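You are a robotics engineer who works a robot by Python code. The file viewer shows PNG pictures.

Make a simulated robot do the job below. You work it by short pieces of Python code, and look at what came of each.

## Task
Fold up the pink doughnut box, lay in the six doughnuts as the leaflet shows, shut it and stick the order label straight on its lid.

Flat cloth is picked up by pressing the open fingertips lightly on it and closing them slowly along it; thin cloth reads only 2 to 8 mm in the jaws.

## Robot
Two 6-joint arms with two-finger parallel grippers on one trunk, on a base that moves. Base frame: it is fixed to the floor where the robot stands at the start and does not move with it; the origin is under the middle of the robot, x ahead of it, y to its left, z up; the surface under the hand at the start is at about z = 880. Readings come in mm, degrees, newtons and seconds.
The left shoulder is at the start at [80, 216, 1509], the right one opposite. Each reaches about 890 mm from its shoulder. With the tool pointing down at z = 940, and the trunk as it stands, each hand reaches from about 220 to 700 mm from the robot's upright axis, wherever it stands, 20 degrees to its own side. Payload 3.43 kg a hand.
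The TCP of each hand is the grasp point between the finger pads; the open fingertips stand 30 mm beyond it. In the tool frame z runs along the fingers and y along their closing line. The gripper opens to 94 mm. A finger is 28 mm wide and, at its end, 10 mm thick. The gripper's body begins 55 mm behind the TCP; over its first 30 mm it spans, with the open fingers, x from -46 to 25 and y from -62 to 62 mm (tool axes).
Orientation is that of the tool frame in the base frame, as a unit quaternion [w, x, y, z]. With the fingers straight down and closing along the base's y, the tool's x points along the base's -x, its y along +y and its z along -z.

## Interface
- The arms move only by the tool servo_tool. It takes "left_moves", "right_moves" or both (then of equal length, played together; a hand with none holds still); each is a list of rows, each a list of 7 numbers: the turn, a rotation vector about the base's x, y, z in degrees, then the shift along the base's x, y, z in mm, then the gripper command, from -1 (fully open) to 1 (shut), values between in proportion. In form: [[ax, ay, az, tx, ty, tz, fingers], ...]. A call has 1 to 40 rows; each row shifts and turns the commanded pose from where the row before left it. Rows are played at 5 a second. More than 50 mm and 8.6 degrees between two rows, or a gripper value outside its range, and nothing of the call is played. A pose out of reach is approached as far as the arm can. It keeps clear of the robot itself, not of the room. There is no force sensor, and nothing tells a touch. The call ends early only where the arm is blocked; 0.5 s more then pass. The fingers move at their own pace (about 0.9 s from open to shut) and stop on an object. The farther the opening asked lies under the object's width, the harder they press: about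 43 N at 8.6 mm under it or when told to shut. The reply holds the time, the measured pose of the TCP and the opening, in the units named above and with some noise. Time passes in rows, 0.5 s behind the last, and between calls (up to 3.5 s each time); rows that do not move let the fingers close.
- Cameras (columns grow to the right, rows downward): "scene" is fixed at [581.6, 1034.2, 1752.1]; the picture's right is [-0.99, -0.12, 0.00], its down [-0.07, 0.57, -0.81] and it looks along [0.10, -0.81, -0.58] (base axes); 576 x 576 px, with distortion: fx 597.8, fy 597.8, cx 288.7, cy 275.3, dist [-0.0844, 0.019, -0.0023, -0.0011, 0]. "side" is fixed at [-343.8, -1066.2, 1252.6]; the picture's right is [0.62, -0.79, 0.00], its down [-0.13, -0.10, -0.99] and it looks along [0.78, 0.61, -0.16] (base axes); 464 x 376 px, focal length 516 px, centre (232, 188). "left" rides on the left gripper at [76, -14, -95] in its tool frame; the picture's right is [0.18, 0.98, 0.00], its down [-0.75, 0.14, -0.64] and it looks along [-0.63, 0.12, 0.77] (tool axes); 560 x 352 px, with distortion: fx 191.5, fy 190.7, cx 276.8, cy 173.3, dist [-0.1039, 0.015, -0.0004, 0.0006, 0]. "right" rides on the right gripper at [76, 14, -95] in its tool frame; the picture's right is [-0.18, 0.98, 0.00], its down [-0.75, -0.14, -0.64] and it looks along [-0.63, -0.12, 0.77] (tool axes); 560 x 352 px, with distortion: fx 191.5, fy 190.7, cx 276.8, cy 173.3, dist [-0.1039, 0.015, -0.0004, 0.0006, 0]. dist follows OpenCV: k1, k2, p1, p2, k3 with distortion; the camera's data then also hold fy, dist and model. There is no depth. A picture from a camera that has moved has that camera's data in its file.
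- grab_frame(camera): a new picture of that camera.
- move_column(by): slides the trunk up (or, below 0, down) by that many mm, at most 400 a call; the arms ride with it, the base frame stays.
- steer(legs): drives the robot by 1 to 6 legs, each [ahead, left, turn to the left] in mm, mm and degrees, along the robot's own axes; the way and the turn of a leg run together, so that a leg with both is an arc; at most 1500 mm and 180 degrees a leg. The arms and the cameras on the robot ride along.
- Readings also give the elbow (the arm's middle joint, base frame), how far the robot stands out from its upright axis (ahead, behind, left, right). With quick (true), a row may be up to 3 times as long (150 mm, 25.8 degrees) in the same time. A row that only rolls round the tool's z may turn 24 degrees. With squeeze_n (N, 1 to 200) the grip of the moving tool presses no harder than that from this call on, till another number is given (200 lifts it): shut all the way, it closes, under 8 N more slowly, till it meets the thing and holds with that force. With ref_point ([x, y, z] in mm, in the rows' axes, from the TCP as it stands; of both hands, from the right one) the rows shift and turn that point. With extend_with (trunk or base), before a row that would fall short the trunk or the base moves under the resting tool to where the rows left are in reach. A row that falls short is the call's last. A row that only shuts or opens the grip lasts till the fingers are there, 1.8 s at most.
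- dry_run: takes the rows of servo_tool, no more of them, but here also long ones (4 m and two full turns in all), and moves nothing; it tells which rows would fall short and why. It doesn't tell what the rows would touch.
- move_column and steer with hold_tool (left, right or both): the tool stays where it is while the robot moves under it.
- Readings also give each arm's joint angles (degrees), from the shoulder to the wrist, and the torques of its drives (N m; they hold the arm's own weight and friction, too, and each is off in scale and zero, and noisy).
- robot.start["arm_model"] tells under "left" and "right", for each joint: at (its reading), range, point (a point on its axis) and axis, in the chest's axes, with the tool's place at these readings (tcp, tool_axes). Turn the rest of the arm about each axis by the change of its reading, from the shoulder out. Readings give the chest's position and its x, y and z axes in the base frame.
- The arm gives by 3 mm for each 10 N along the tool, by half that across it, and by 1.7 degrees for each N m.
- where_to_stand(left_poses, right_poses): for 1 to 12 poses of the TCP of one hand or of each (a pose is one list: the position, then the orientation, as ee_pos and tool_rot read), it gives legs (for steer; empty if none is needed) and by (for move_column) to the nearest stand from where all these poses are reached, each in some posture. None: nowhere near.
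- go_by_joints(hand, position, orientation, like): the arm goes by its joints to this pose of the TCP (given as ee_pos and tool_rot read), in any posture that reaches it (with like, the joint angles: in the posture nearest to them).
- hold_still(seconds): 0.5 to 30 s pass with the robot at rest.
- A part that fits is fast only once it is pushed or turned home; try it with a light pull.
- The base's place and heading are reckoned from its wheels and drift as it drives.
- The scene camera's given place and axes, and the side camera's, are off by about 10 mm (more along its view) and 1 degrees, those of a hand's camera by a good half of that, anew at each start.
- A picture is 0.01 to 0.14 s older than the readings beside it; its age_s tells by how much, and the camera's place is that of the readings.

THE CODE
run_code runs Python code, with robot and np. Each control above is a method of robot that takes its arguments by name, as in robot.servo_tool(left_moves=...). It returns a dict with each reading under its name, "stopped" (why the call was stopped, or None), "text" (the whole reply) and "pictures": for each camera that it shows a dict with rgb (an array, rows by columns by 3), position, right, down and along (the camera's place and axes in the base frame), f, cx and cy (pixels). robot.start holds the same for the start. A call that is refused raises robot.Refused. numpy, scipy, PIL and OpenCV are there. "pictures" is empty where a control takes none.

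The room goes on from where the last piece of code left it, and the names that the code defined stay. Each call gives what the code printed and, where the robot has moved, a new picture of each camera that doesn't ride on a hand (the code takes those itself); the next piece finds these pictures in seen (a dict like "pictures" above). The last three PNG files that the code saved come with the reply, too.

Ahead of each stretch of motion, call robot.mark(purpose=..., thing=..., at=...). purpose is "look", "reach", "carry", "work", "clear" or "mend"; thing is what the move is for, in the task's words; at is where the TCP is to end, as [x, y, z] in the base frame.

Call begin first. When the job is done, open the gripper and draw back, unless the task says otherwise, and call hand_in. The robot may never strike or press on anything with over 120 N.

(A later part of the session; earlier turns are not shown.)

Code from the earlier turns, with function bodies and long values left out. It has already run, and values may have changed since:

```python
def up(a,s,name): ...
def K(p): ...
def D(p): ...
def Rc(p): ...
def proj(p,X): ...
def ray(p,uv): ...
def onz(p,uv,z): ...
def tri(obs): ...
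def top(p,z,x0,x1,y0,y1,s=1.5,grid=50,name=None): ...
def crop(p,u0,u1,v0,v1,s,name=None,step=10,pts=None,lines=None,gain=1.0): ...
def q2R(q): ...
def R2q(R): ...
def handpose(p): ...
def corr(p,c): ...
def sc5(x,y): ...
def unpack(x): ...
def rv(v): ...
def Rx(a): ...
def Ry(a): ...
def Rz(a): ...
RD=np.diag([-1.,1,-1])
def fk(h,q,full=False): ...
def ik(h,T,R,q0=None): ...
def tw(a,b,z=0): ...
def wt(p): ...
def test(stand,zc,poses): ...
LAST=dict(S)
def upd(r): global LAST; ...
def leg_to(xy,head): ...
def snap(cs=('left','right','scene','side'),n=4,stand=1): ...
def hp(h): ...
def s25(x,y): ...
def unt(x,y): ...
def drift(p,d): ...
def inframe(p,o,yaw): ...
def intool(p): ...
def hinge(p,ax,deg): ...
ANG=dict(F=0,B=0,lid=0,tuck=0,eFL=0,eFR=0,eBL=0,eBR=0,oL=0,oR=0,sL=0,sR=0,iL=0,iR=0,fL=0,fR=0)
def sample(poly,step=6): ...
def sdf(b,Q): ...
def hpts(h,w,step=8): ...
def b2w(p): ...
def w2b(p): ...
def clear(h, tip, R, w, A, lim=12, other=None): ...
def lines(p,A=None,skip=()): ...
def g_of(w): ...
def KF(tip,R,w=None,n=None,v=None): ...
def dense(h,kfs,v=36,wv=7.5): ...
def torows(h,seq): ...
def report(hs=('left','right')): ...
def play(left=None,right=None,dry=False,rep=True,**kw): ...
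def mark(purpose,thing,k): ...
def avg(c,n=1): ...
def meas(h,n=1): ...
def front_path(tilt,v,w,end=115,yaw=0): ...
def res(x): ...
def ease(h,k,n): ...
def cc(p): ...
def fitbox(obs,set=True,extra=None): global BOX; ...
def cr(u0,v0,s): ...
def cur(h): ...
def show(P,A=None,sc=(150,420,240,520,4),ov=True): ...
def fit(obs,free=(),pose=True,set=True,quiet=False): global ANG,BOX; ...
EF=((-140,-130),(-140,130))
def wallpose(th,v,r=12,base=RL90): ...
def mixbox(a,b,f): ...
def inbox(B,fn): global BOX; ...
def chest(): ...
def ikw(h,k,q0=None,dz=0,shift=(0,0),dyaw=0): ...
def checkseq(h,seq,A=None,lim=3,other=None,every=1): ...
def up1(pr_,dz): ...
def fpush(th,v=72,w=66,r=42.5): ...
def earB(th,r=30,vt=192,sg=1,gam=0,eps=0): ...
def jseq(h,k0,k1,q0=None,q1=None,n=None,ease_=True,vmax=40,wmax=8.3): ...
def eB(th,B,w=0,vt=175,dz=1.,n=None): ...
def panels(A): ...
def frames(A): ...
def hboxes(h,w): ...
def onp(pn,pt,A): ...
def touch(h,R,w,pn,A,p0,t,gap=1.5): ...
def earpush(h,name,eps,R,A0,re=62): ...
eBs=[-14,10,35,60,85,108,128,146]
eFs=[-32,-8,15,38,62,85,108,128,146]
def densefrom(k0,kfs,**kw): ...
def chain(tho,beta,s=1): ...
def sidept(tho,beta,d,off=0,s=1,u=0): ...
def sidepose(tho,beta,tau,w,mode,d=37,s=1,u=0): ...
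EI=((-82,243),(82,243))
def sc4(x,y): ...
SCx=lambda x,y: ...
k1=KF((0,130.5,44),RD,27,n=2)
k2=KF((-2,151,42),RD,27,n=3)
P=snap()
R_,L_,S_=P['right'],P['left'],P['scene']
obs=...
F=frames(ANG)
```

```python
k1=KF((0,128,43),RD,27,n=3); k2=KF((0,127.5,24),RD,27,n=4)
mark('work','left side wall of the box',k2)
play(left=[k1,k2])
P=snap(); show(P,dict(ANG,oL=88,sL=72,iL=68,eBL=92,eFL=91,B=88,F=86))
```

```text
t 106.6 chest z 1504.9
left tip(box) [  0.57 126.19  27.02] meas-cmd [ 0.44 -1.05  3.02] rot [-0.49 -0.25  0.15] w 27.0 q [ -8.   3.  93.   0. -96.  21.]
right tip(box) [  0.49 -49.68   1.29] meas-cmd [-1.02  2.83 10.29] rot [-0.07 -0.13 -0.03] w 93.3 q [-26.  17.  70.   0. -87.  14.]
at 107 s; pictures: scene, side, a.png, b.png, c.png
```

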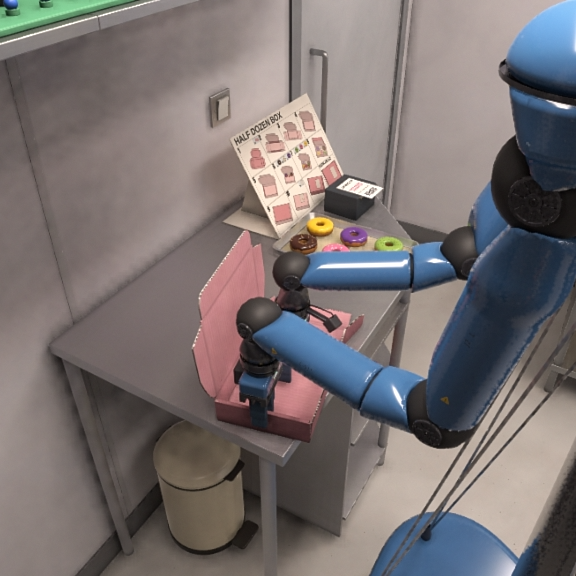

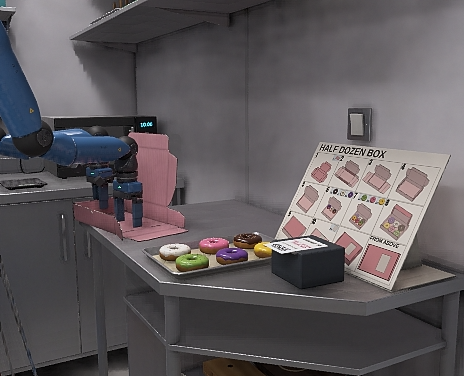

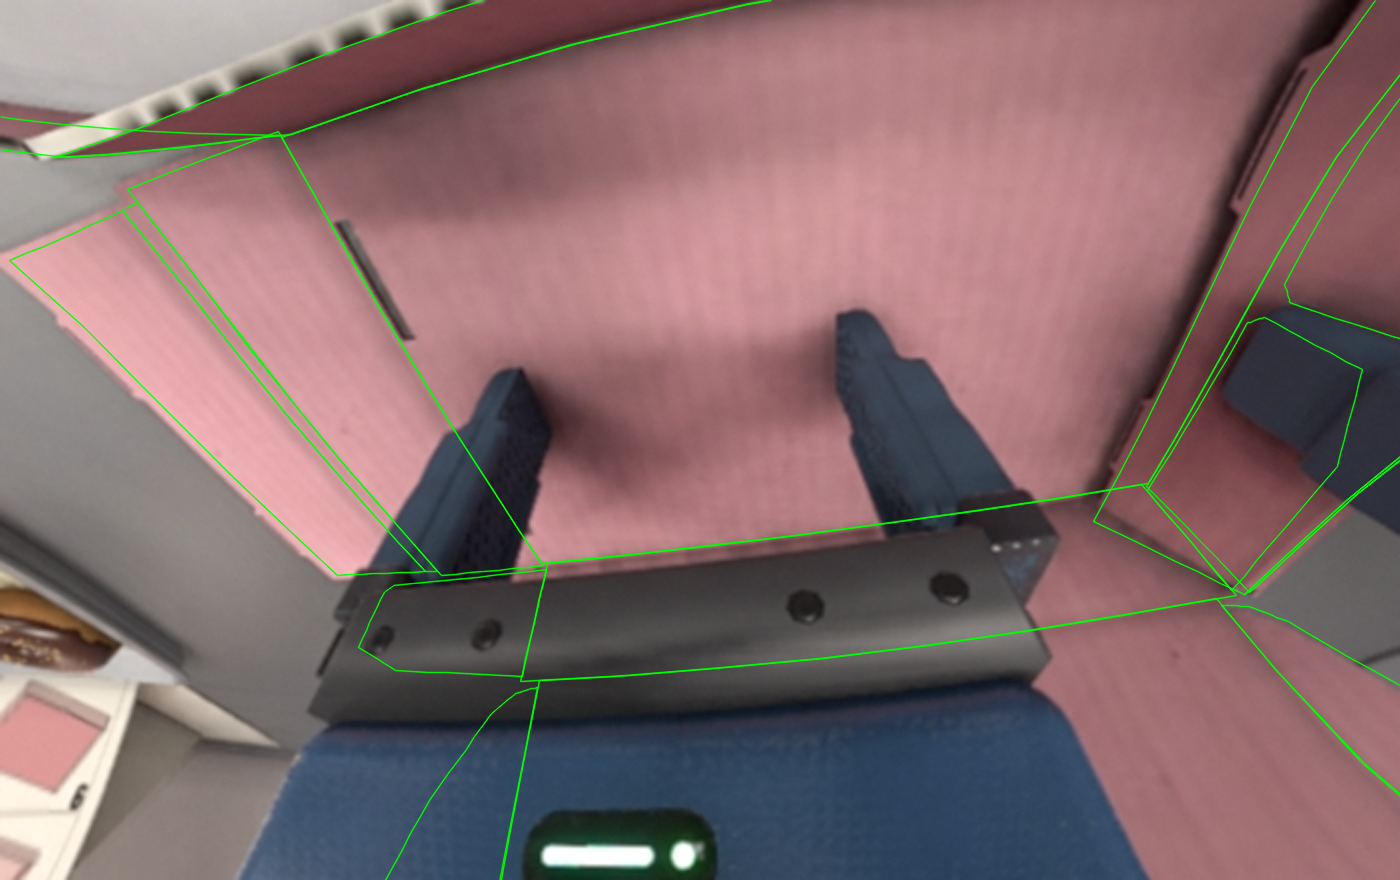

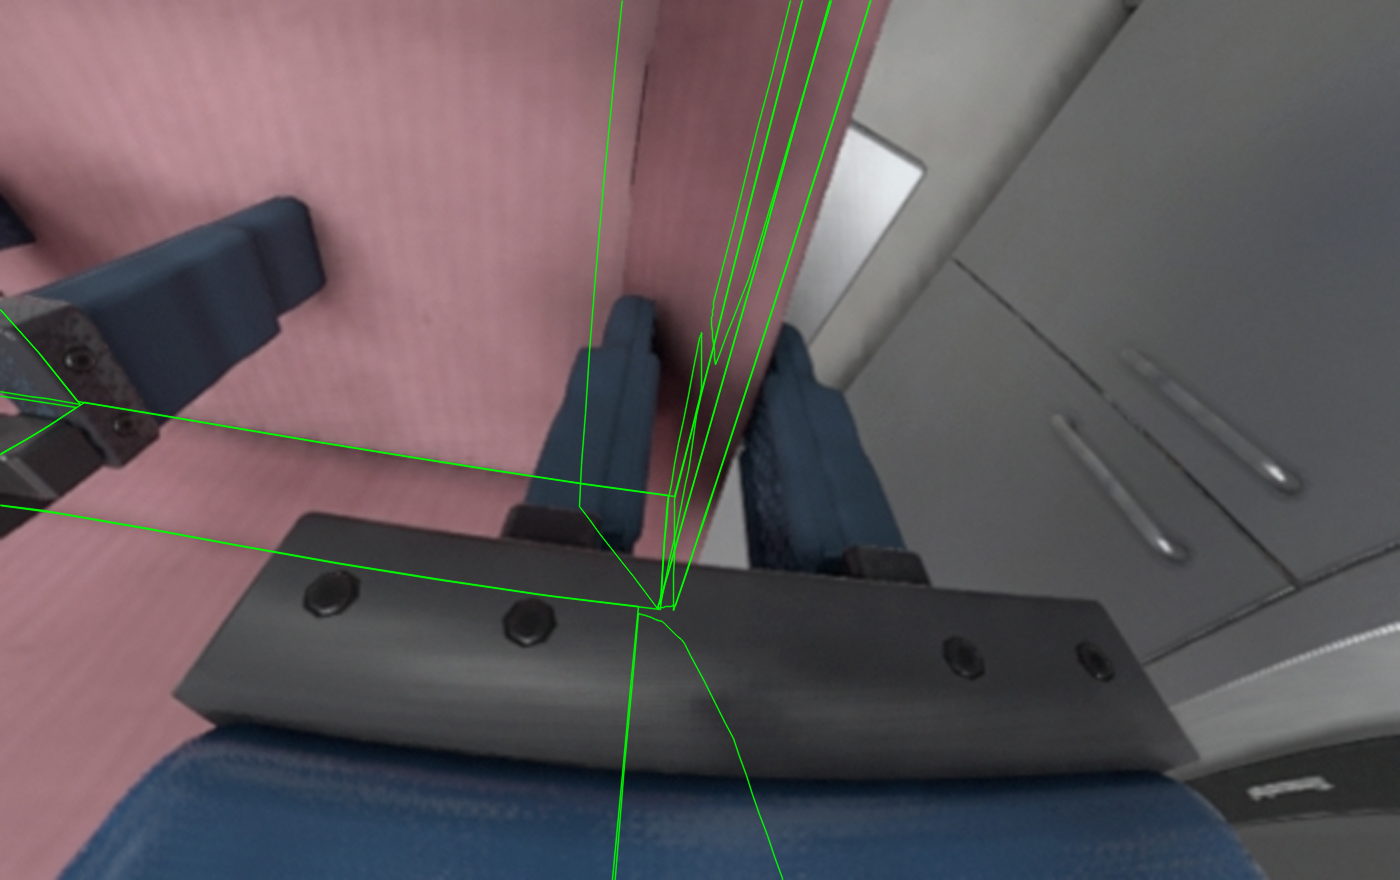

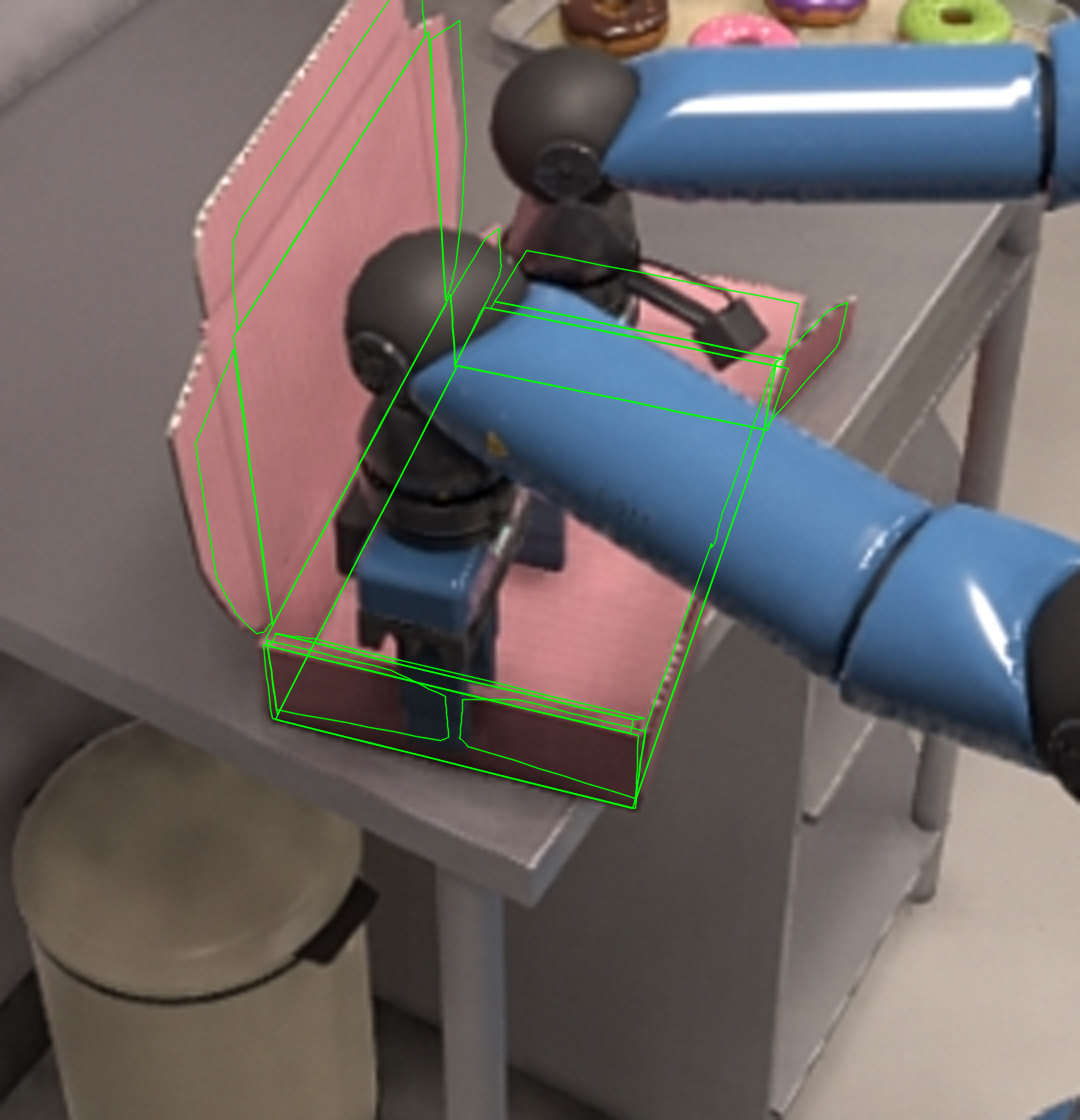

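```python
k1=KF((0,132.5,27.5),RD,10,n=4); k2=KF((0,132.5,28),RD,0,n=2)
play(left=[k1,k2])
P=snap(); A=dict(ANG,oL=90,sL=90,iL=90,eBL=90,eFL=90,B=86,F=86); show(P,A,ov=False)
```

```text
t 108.0 chest z 1504.9
left tip(box) [  0.28 129.35  27.97] meas-cmd [ 0.16 -2.31 -0.04] rot [-1.6  -0.23 -0.17] w 14.7 q [ -7.   2.  94.   1. -96.  20.]
right tip(box) [  0.02 -50.06   1.5 ] meas-cmd [-1.45  2.46 10.5 ] rot [-0.11 -0.05 -0.14] w 93.3 q [-26.  17.  70.   0. -87.  14.]
at 108 s; pictures: scene, side, a.png, b.png, c.png
```

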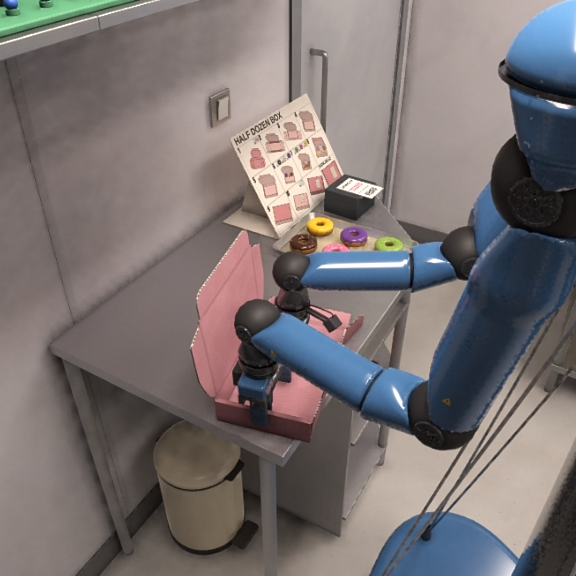

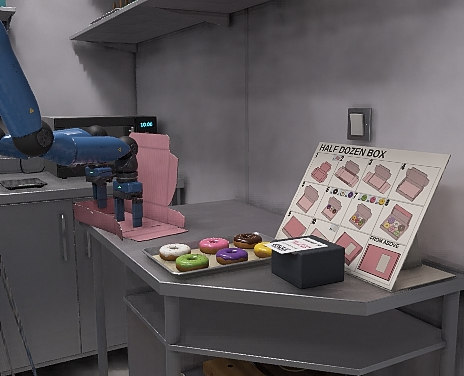

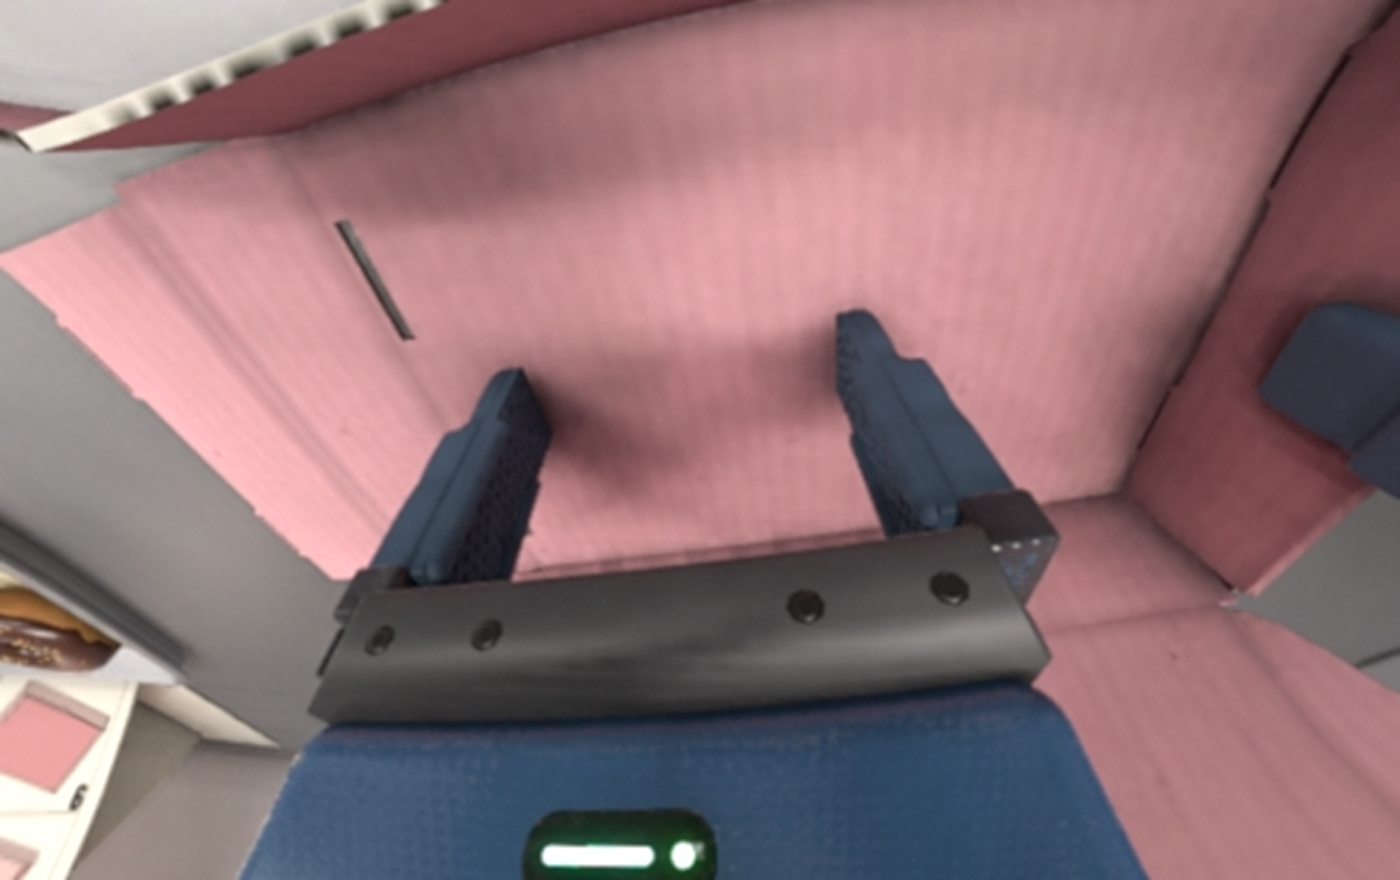

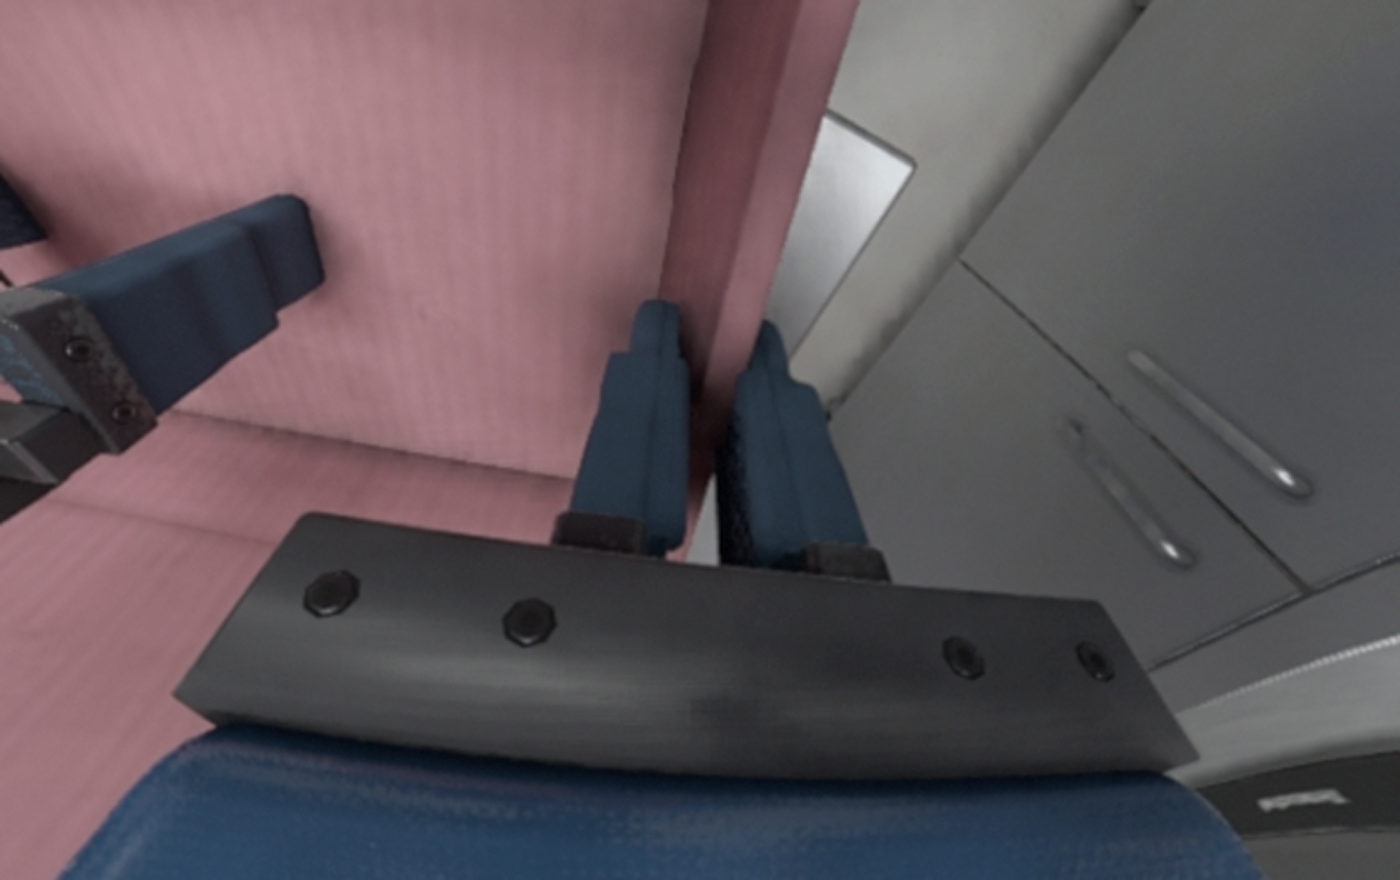

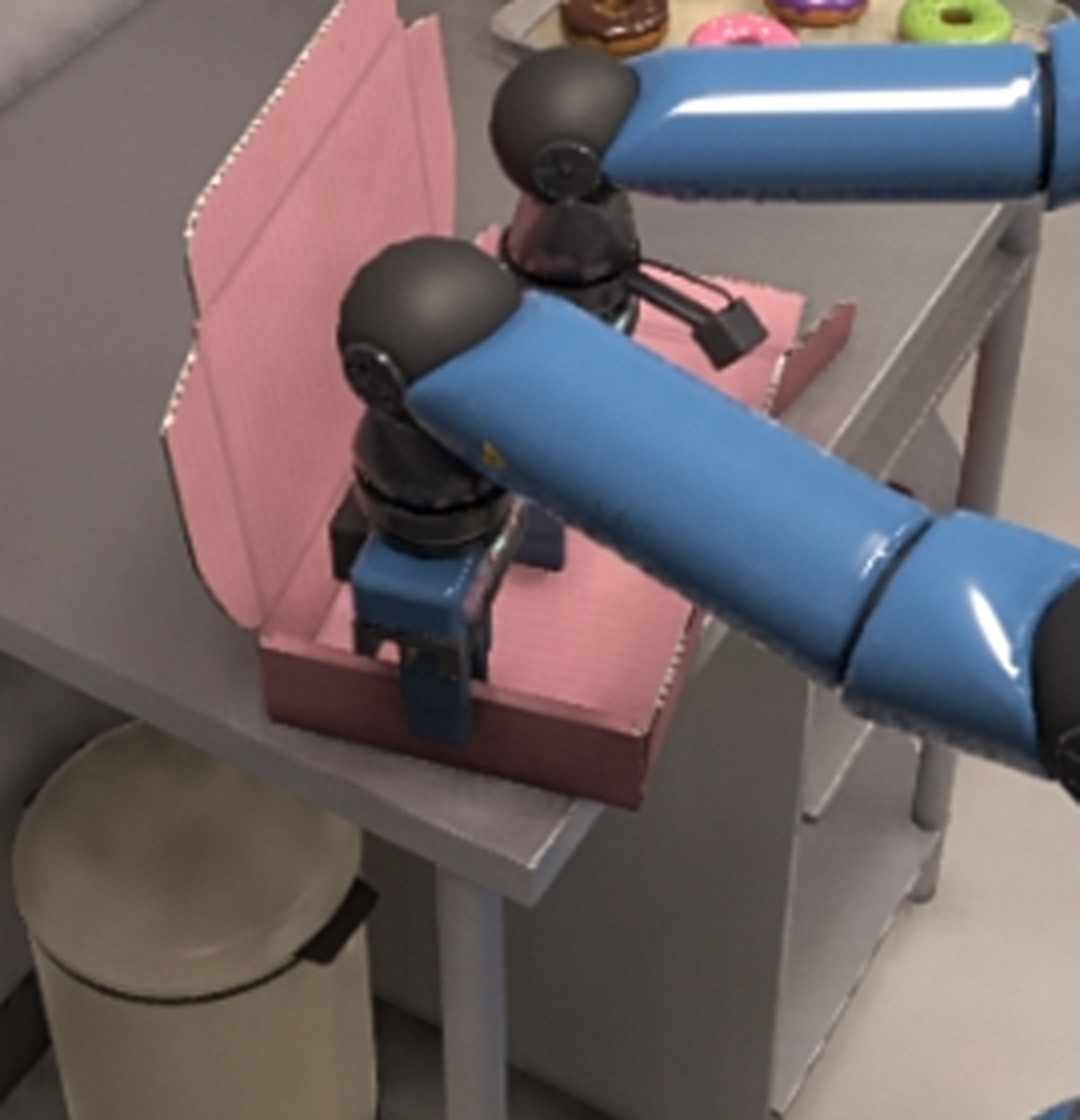

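```python
R_,L_,S_=P['right'],P['left'],P['scene']
crop(P['right'],420,560,0,250,5,'a.png',step=10,gain=1.8)
for uv in (s25(1124,492),s25(1215,295),s25(1180,372),s25(1268,198),s25(1350,50),s25(1143,440),s25(1171,392)):
    print(w2b(onz(R_,uv,881+1.5)).round(1))
for uv in (s25(660,290),s25(672,190),s25(695,60)):
    print('L',w2b(onz(L_,uv,881+1.5)).round(1))
print(LAST['text'][:1500])
```

```text
[ 91.6 116.3   1.5]
[  1.7 111.6   1.5]
[ 30.4 112.6   1.5]
[-26.6 113.3   1.5]
[-57.7 112.2   1.5]
[ 61.4 111.8   1.5]
[ 38.9 113.1   1.5]
L [-10.5 115.6   1.5]
L [-42.4 114.6   1.5]
L [-75.9 115.2   1.5]
t: 108.0
left_ee_pos: [712.8, 325.4, 940.8]
left_tool_rot: [0.0, 0.085, 0.996, -0.013]
left_gripper_width: 14.7
left_joint angles: [-7.1, 2.3, 0.0, 94.0, 1.4, -95.8, 19.7]
left_joint torques: [0.77, 6.29, -0.95, 6.16, -1.5, -0.76, -0.12]
left_elbow: [438.4, 489.2, 1146.4]
right_ee_pos: [680.0, 145.9, 913.2]
right_tool_rot: [0.001, 0.085, 0.996, 0.0]
right_gripper_width: 93.3
right_joint angles: [-26.3, 16.8, 0.0, 70.3, 0.0, -87.2, 13.8]
right_joint torques: [0.12, 5.33, -0.61, 0.68, -0.29, 1.18, 0.02]
right_elbow: [367.0, 122.8, 1169.9]
left joints allow a turn about the tool's z of: [190.0, -150.0]
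trunk travel left (down, up): [-838.0, 2.0]
robot x, y, heading: [235.7, 340.9, -22.3]
stands out: [537.0, 395.0, 356.0, 346.0]
chest position: [233.2, 344.0, 1504.9]
chest axes: [[0.9253, -0.3792, 0.0024], [0.3792, 0.9253, 0.0006], [-0.0024, 0.0004, 1.0]]
at 108 s; pictures: a.png
```

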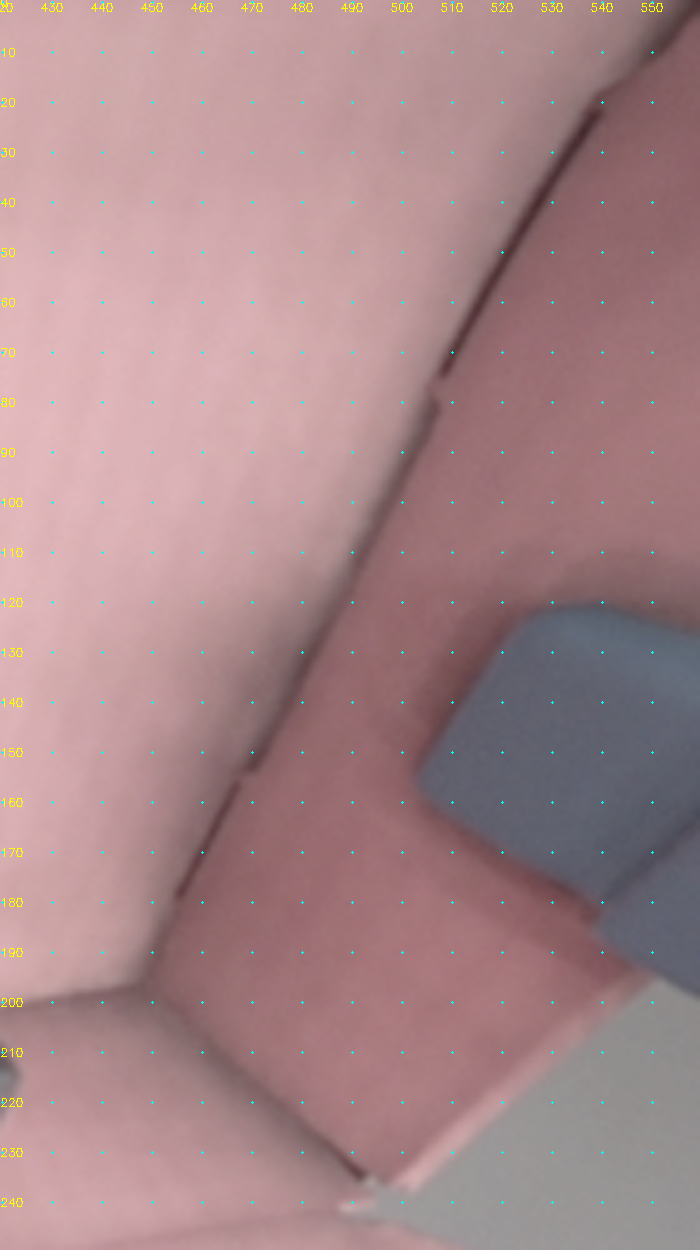

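```python
k1=KF((0,128,27),RD,27,n=2); k2=KF((0,128.5,6.5),Rx(2)@RD,29,n=3)
play(left=[k1,k2],squeeze_n=200)
P=snap(); show(P,A,ov=False)
```

```text
t 109.8 chest z 1504.9
left tip(box) [  1.5  126.58   5.69] meas-cmd [ 1.57 -1.76 -0.81] rot [-0.31  0.14 -0.2 ] w 29.5 q [ -9.   4.  89.  -1. -93.  21.]
right tip(box) [  0.07 -50.05   1.53] meas-cmd [-1.42  2.47 10.53] rot [-0.11 -0.08 -0.14] w 93.3 q [-26.  17.  70.   0. -87.  14.]
at 110 s; pictures: scene, side, a.png, b.png, c.png
```

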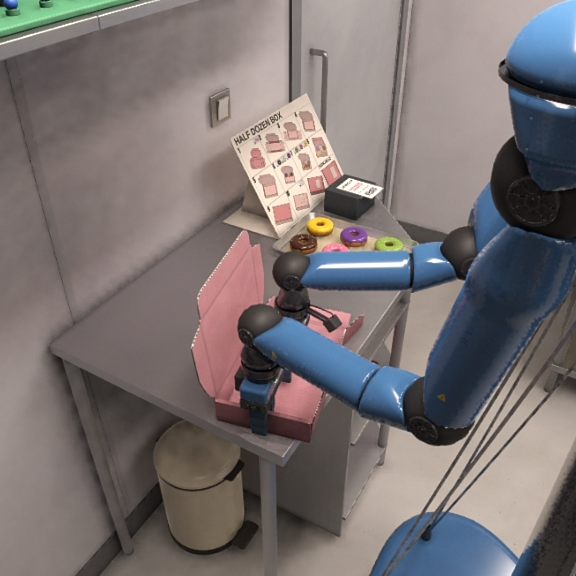

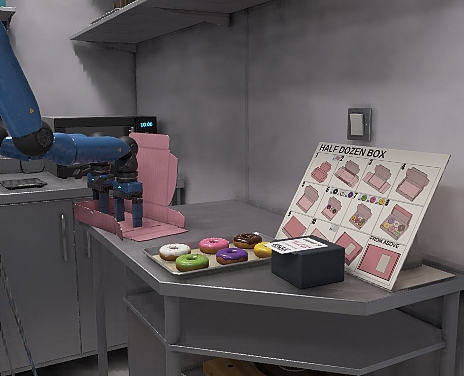

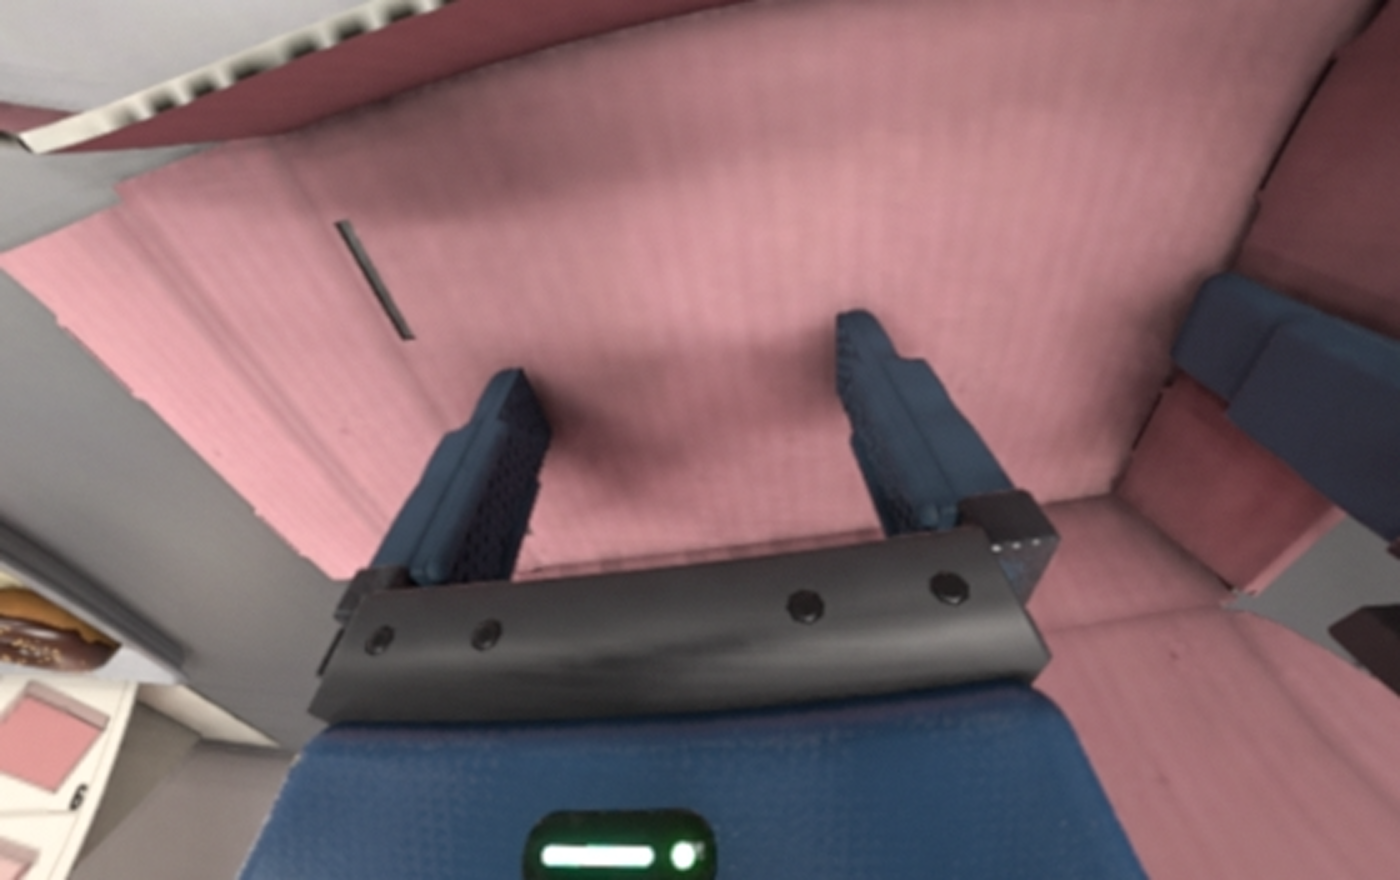

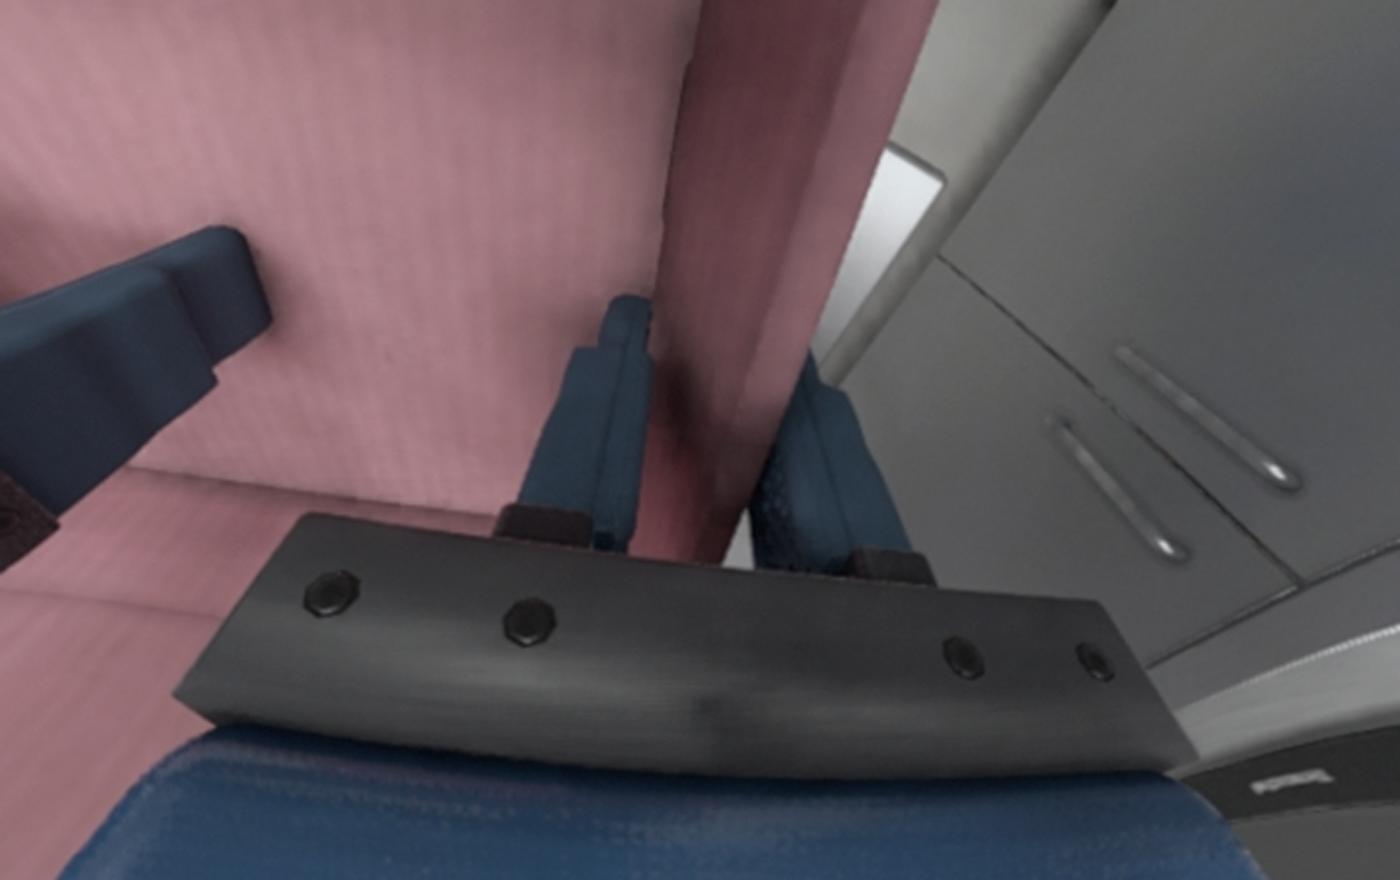

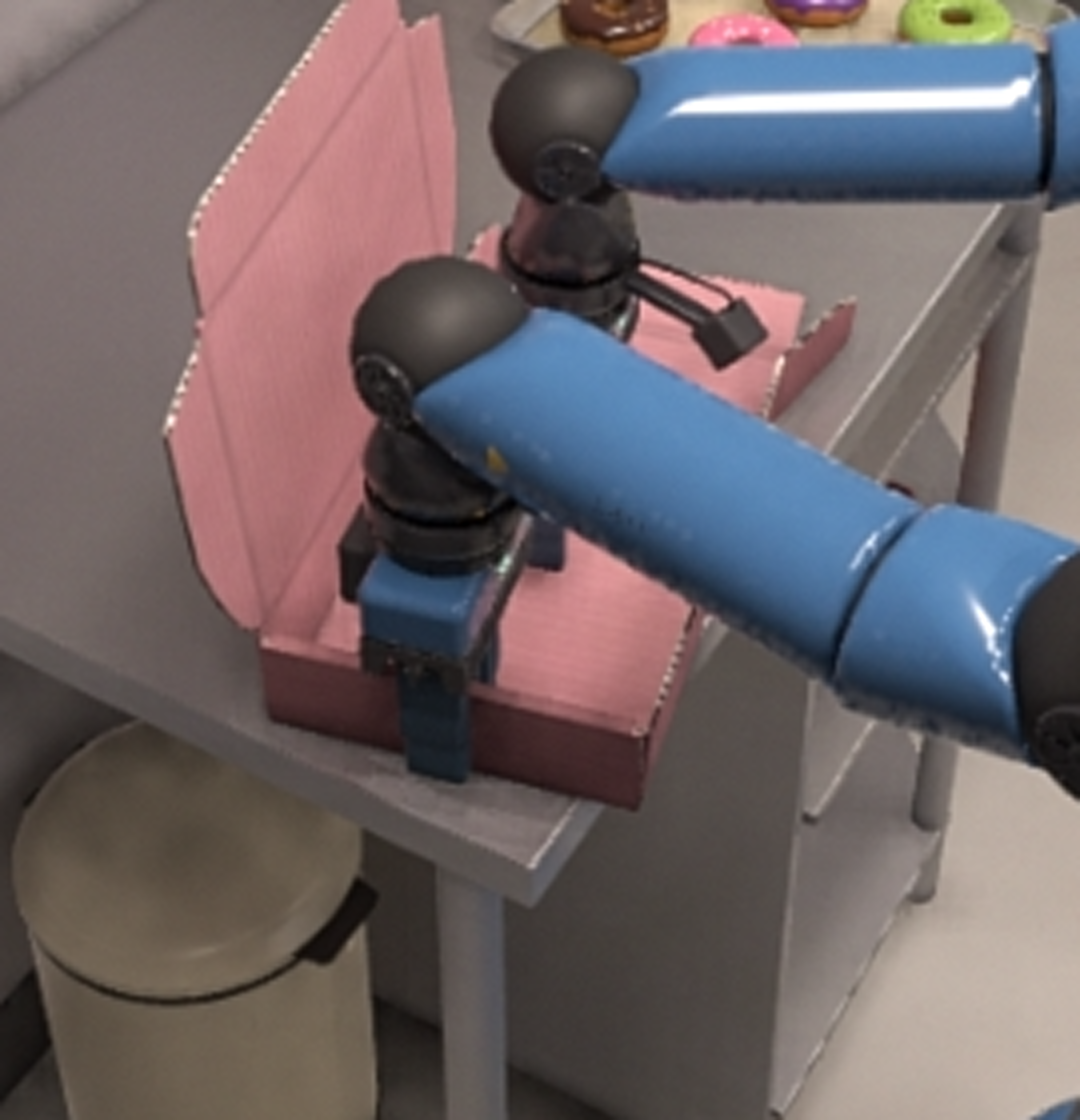

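```python
k1=KF((0,139,7.5),Rx(6)@RD,8,n=4); k2=KF((0,141,7.5),Rx(7)@RD,0,n=2)
play(left=[k1,k2])
P=snap(); show(P,A,ov=False)
```

```text
t 111.1 chest z 1505.8
left tip(box) [  1.37 135.83   8.23] meas-cmd [ 1.39 -3.89  0.86] rot [-2.45  0.06 -0.16] w 13.9 q [-10.   4.  89.  -4. -94.  22.]
right tip(box) [  0.24 -50.06   1.55] meas-cmd [-1.26  2.45 10.55] rot [-0.09 -0.1  -0.11] w 93.1 q [-26.  17.  70.   0. -87.  14.]
at 111 s; pictures: scene, side, a.png, b.png, c.png
```

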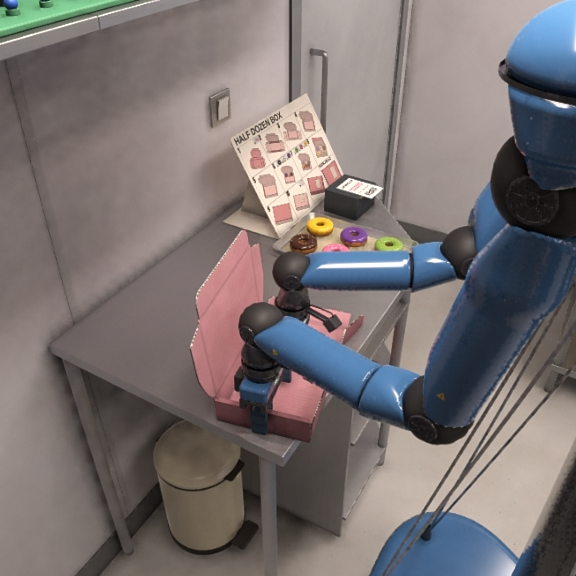

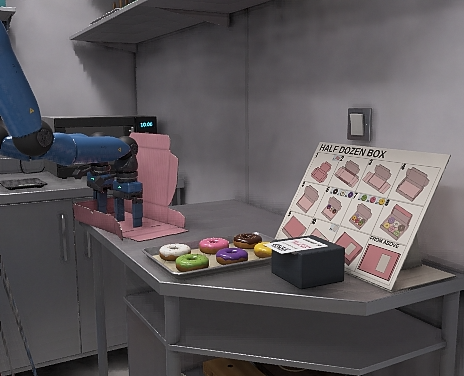

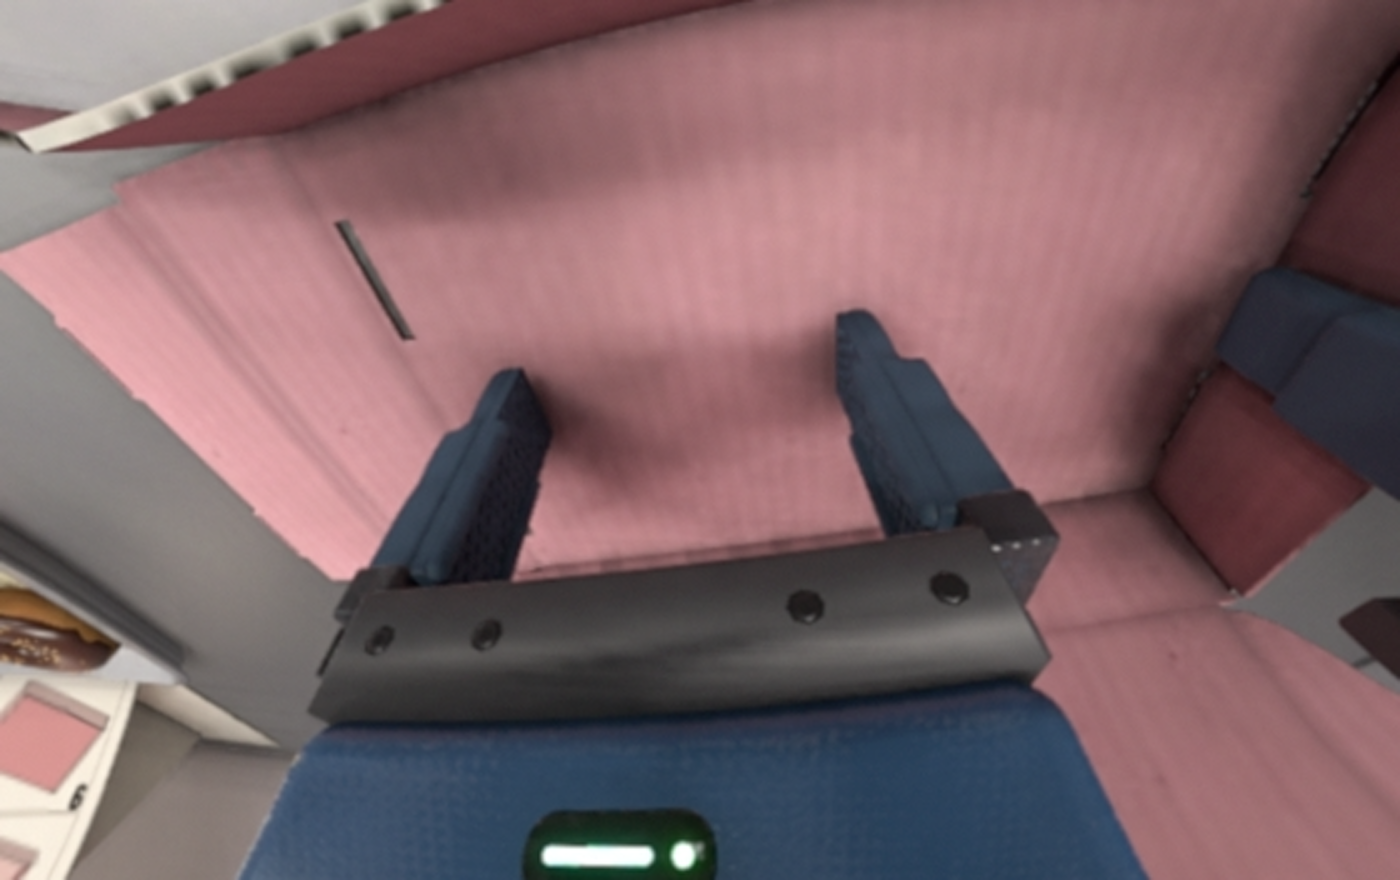

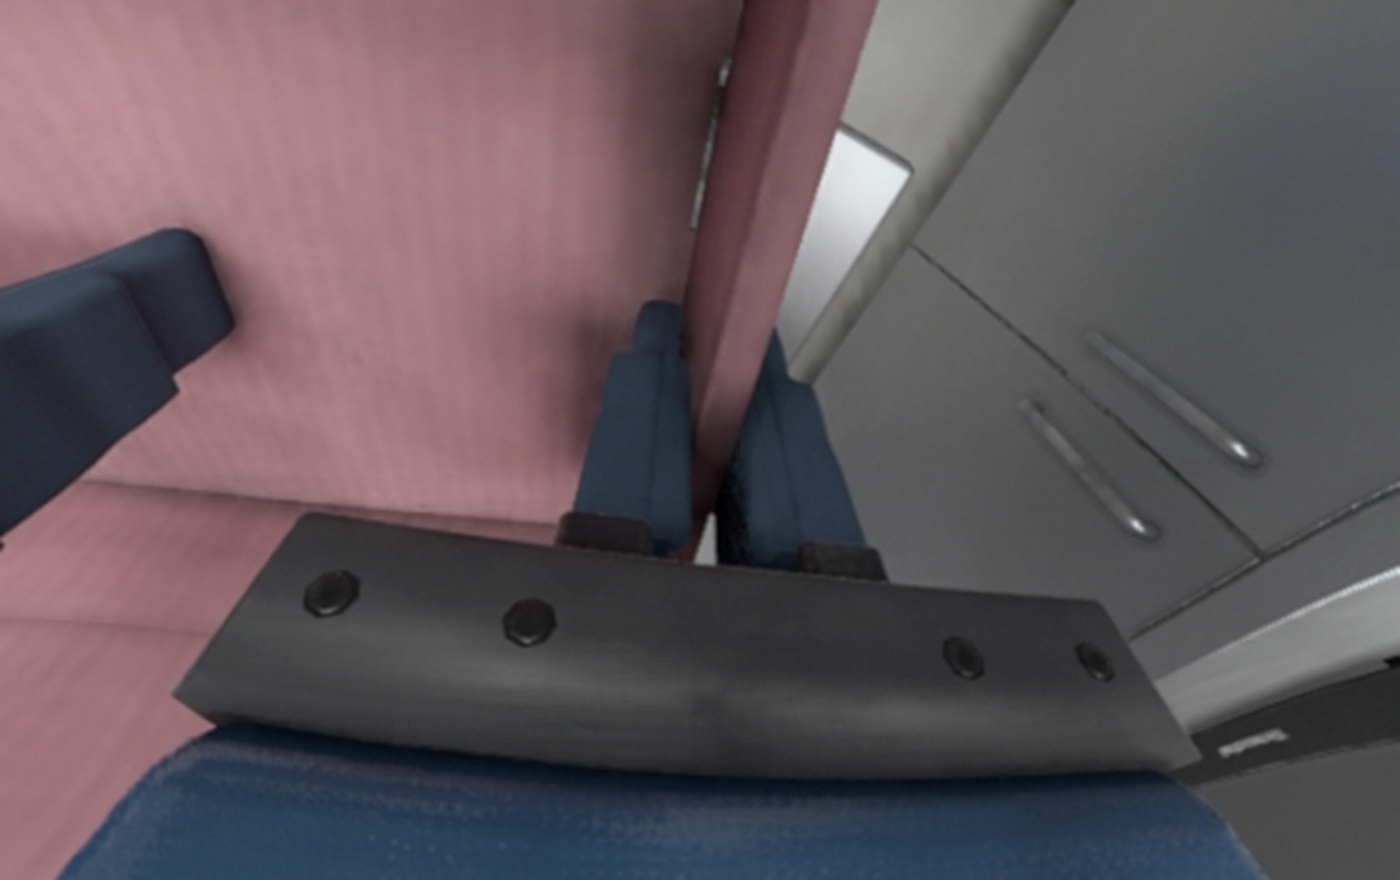

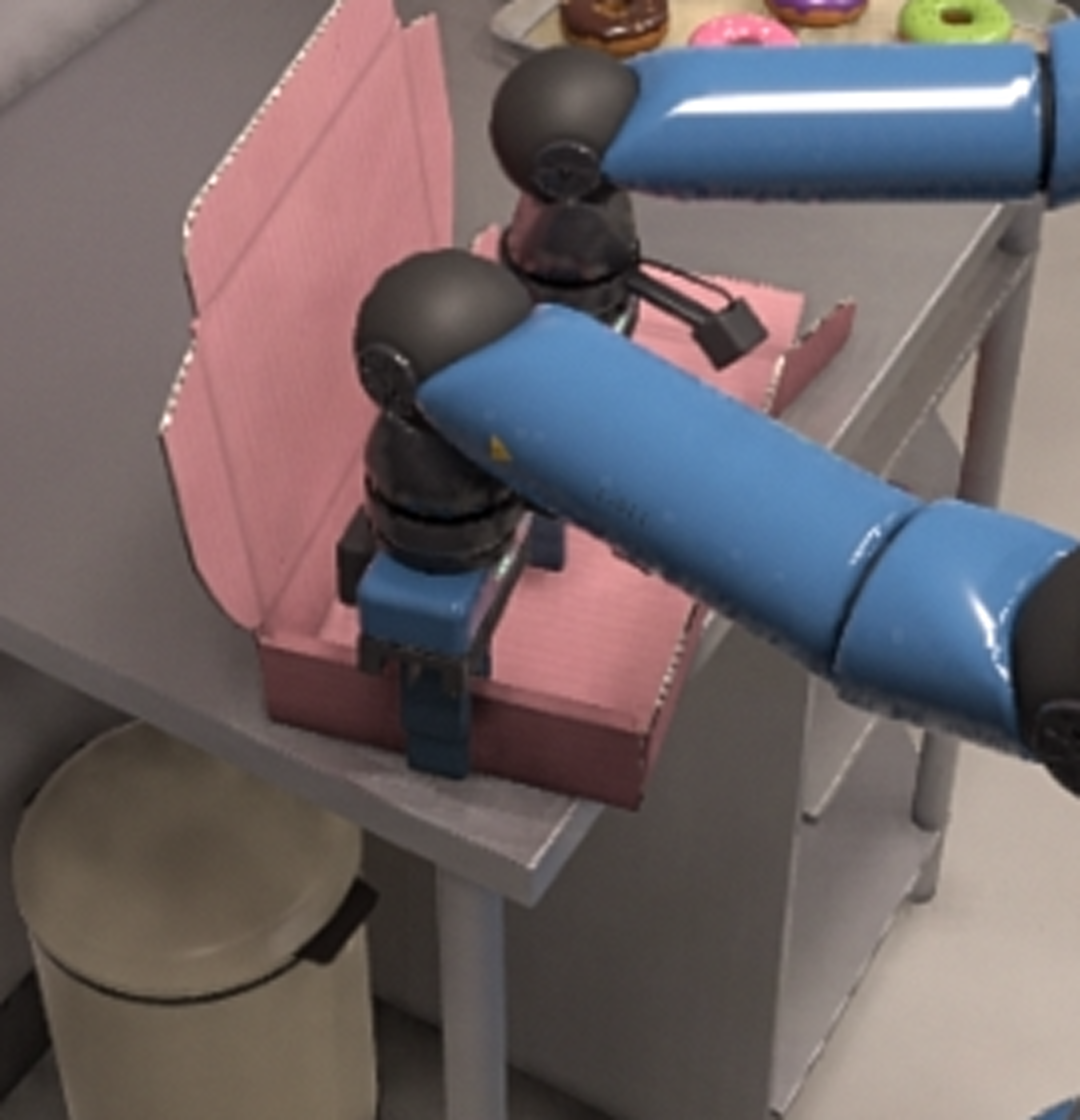

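```python
R_,L_,S_=P['right'],P['left'],P['scene']
ANG.update(oL=90,sL=90,iL=90,eBL=90,eFL=90,B=85,F=85)
obs=[(R_,'base','sRFf',s25(342,221)),(R_,'base','sRFb',s25(408,338)),(R_,'base','sLFb',s25(1307,194)),(R_,'base','sLBf',s25(1203,372)),(R_,'iR','iRF',s25(0,257)),
(S_,'fL',(293,167),SCx(162,429)),(S_,'fR',(293,-167),SCx(435,16)),(R_,'F',EF,s25(200,85)),(R_,'F',EF,s25(400,12)),(S_,'eFR',(-123,-215),SCx(853,300)),(S_,'eBR',(123,-215),SCx(497,227))]
fit(obs,('B','F','eFR'),pose=True)
print(eBs,eFs)
```

```text
box table frame [  92.09 -162.94] 12.79 {'B': 83.5, 'F': 85.3, 'eFR': -17.2} sd [0.4 0.6 0.1 0.4 0.6 1.7]
  res [ 0.2 -0.6  0.2 -1.1 -6.4 -0.  -1.6 -1.7  1.5 -0.4  0.2  1.3 -0.4 -0.1 -0.5  0.3 -0.2  0.6  0.2 -0.2]
[-14, 10, 35, 60, 85, 108, 128, 146] [-32, -8, 15, 38, 62, 85, 108, 128, 146]
at 111 s; pictures: none, as the robot has not moved
```

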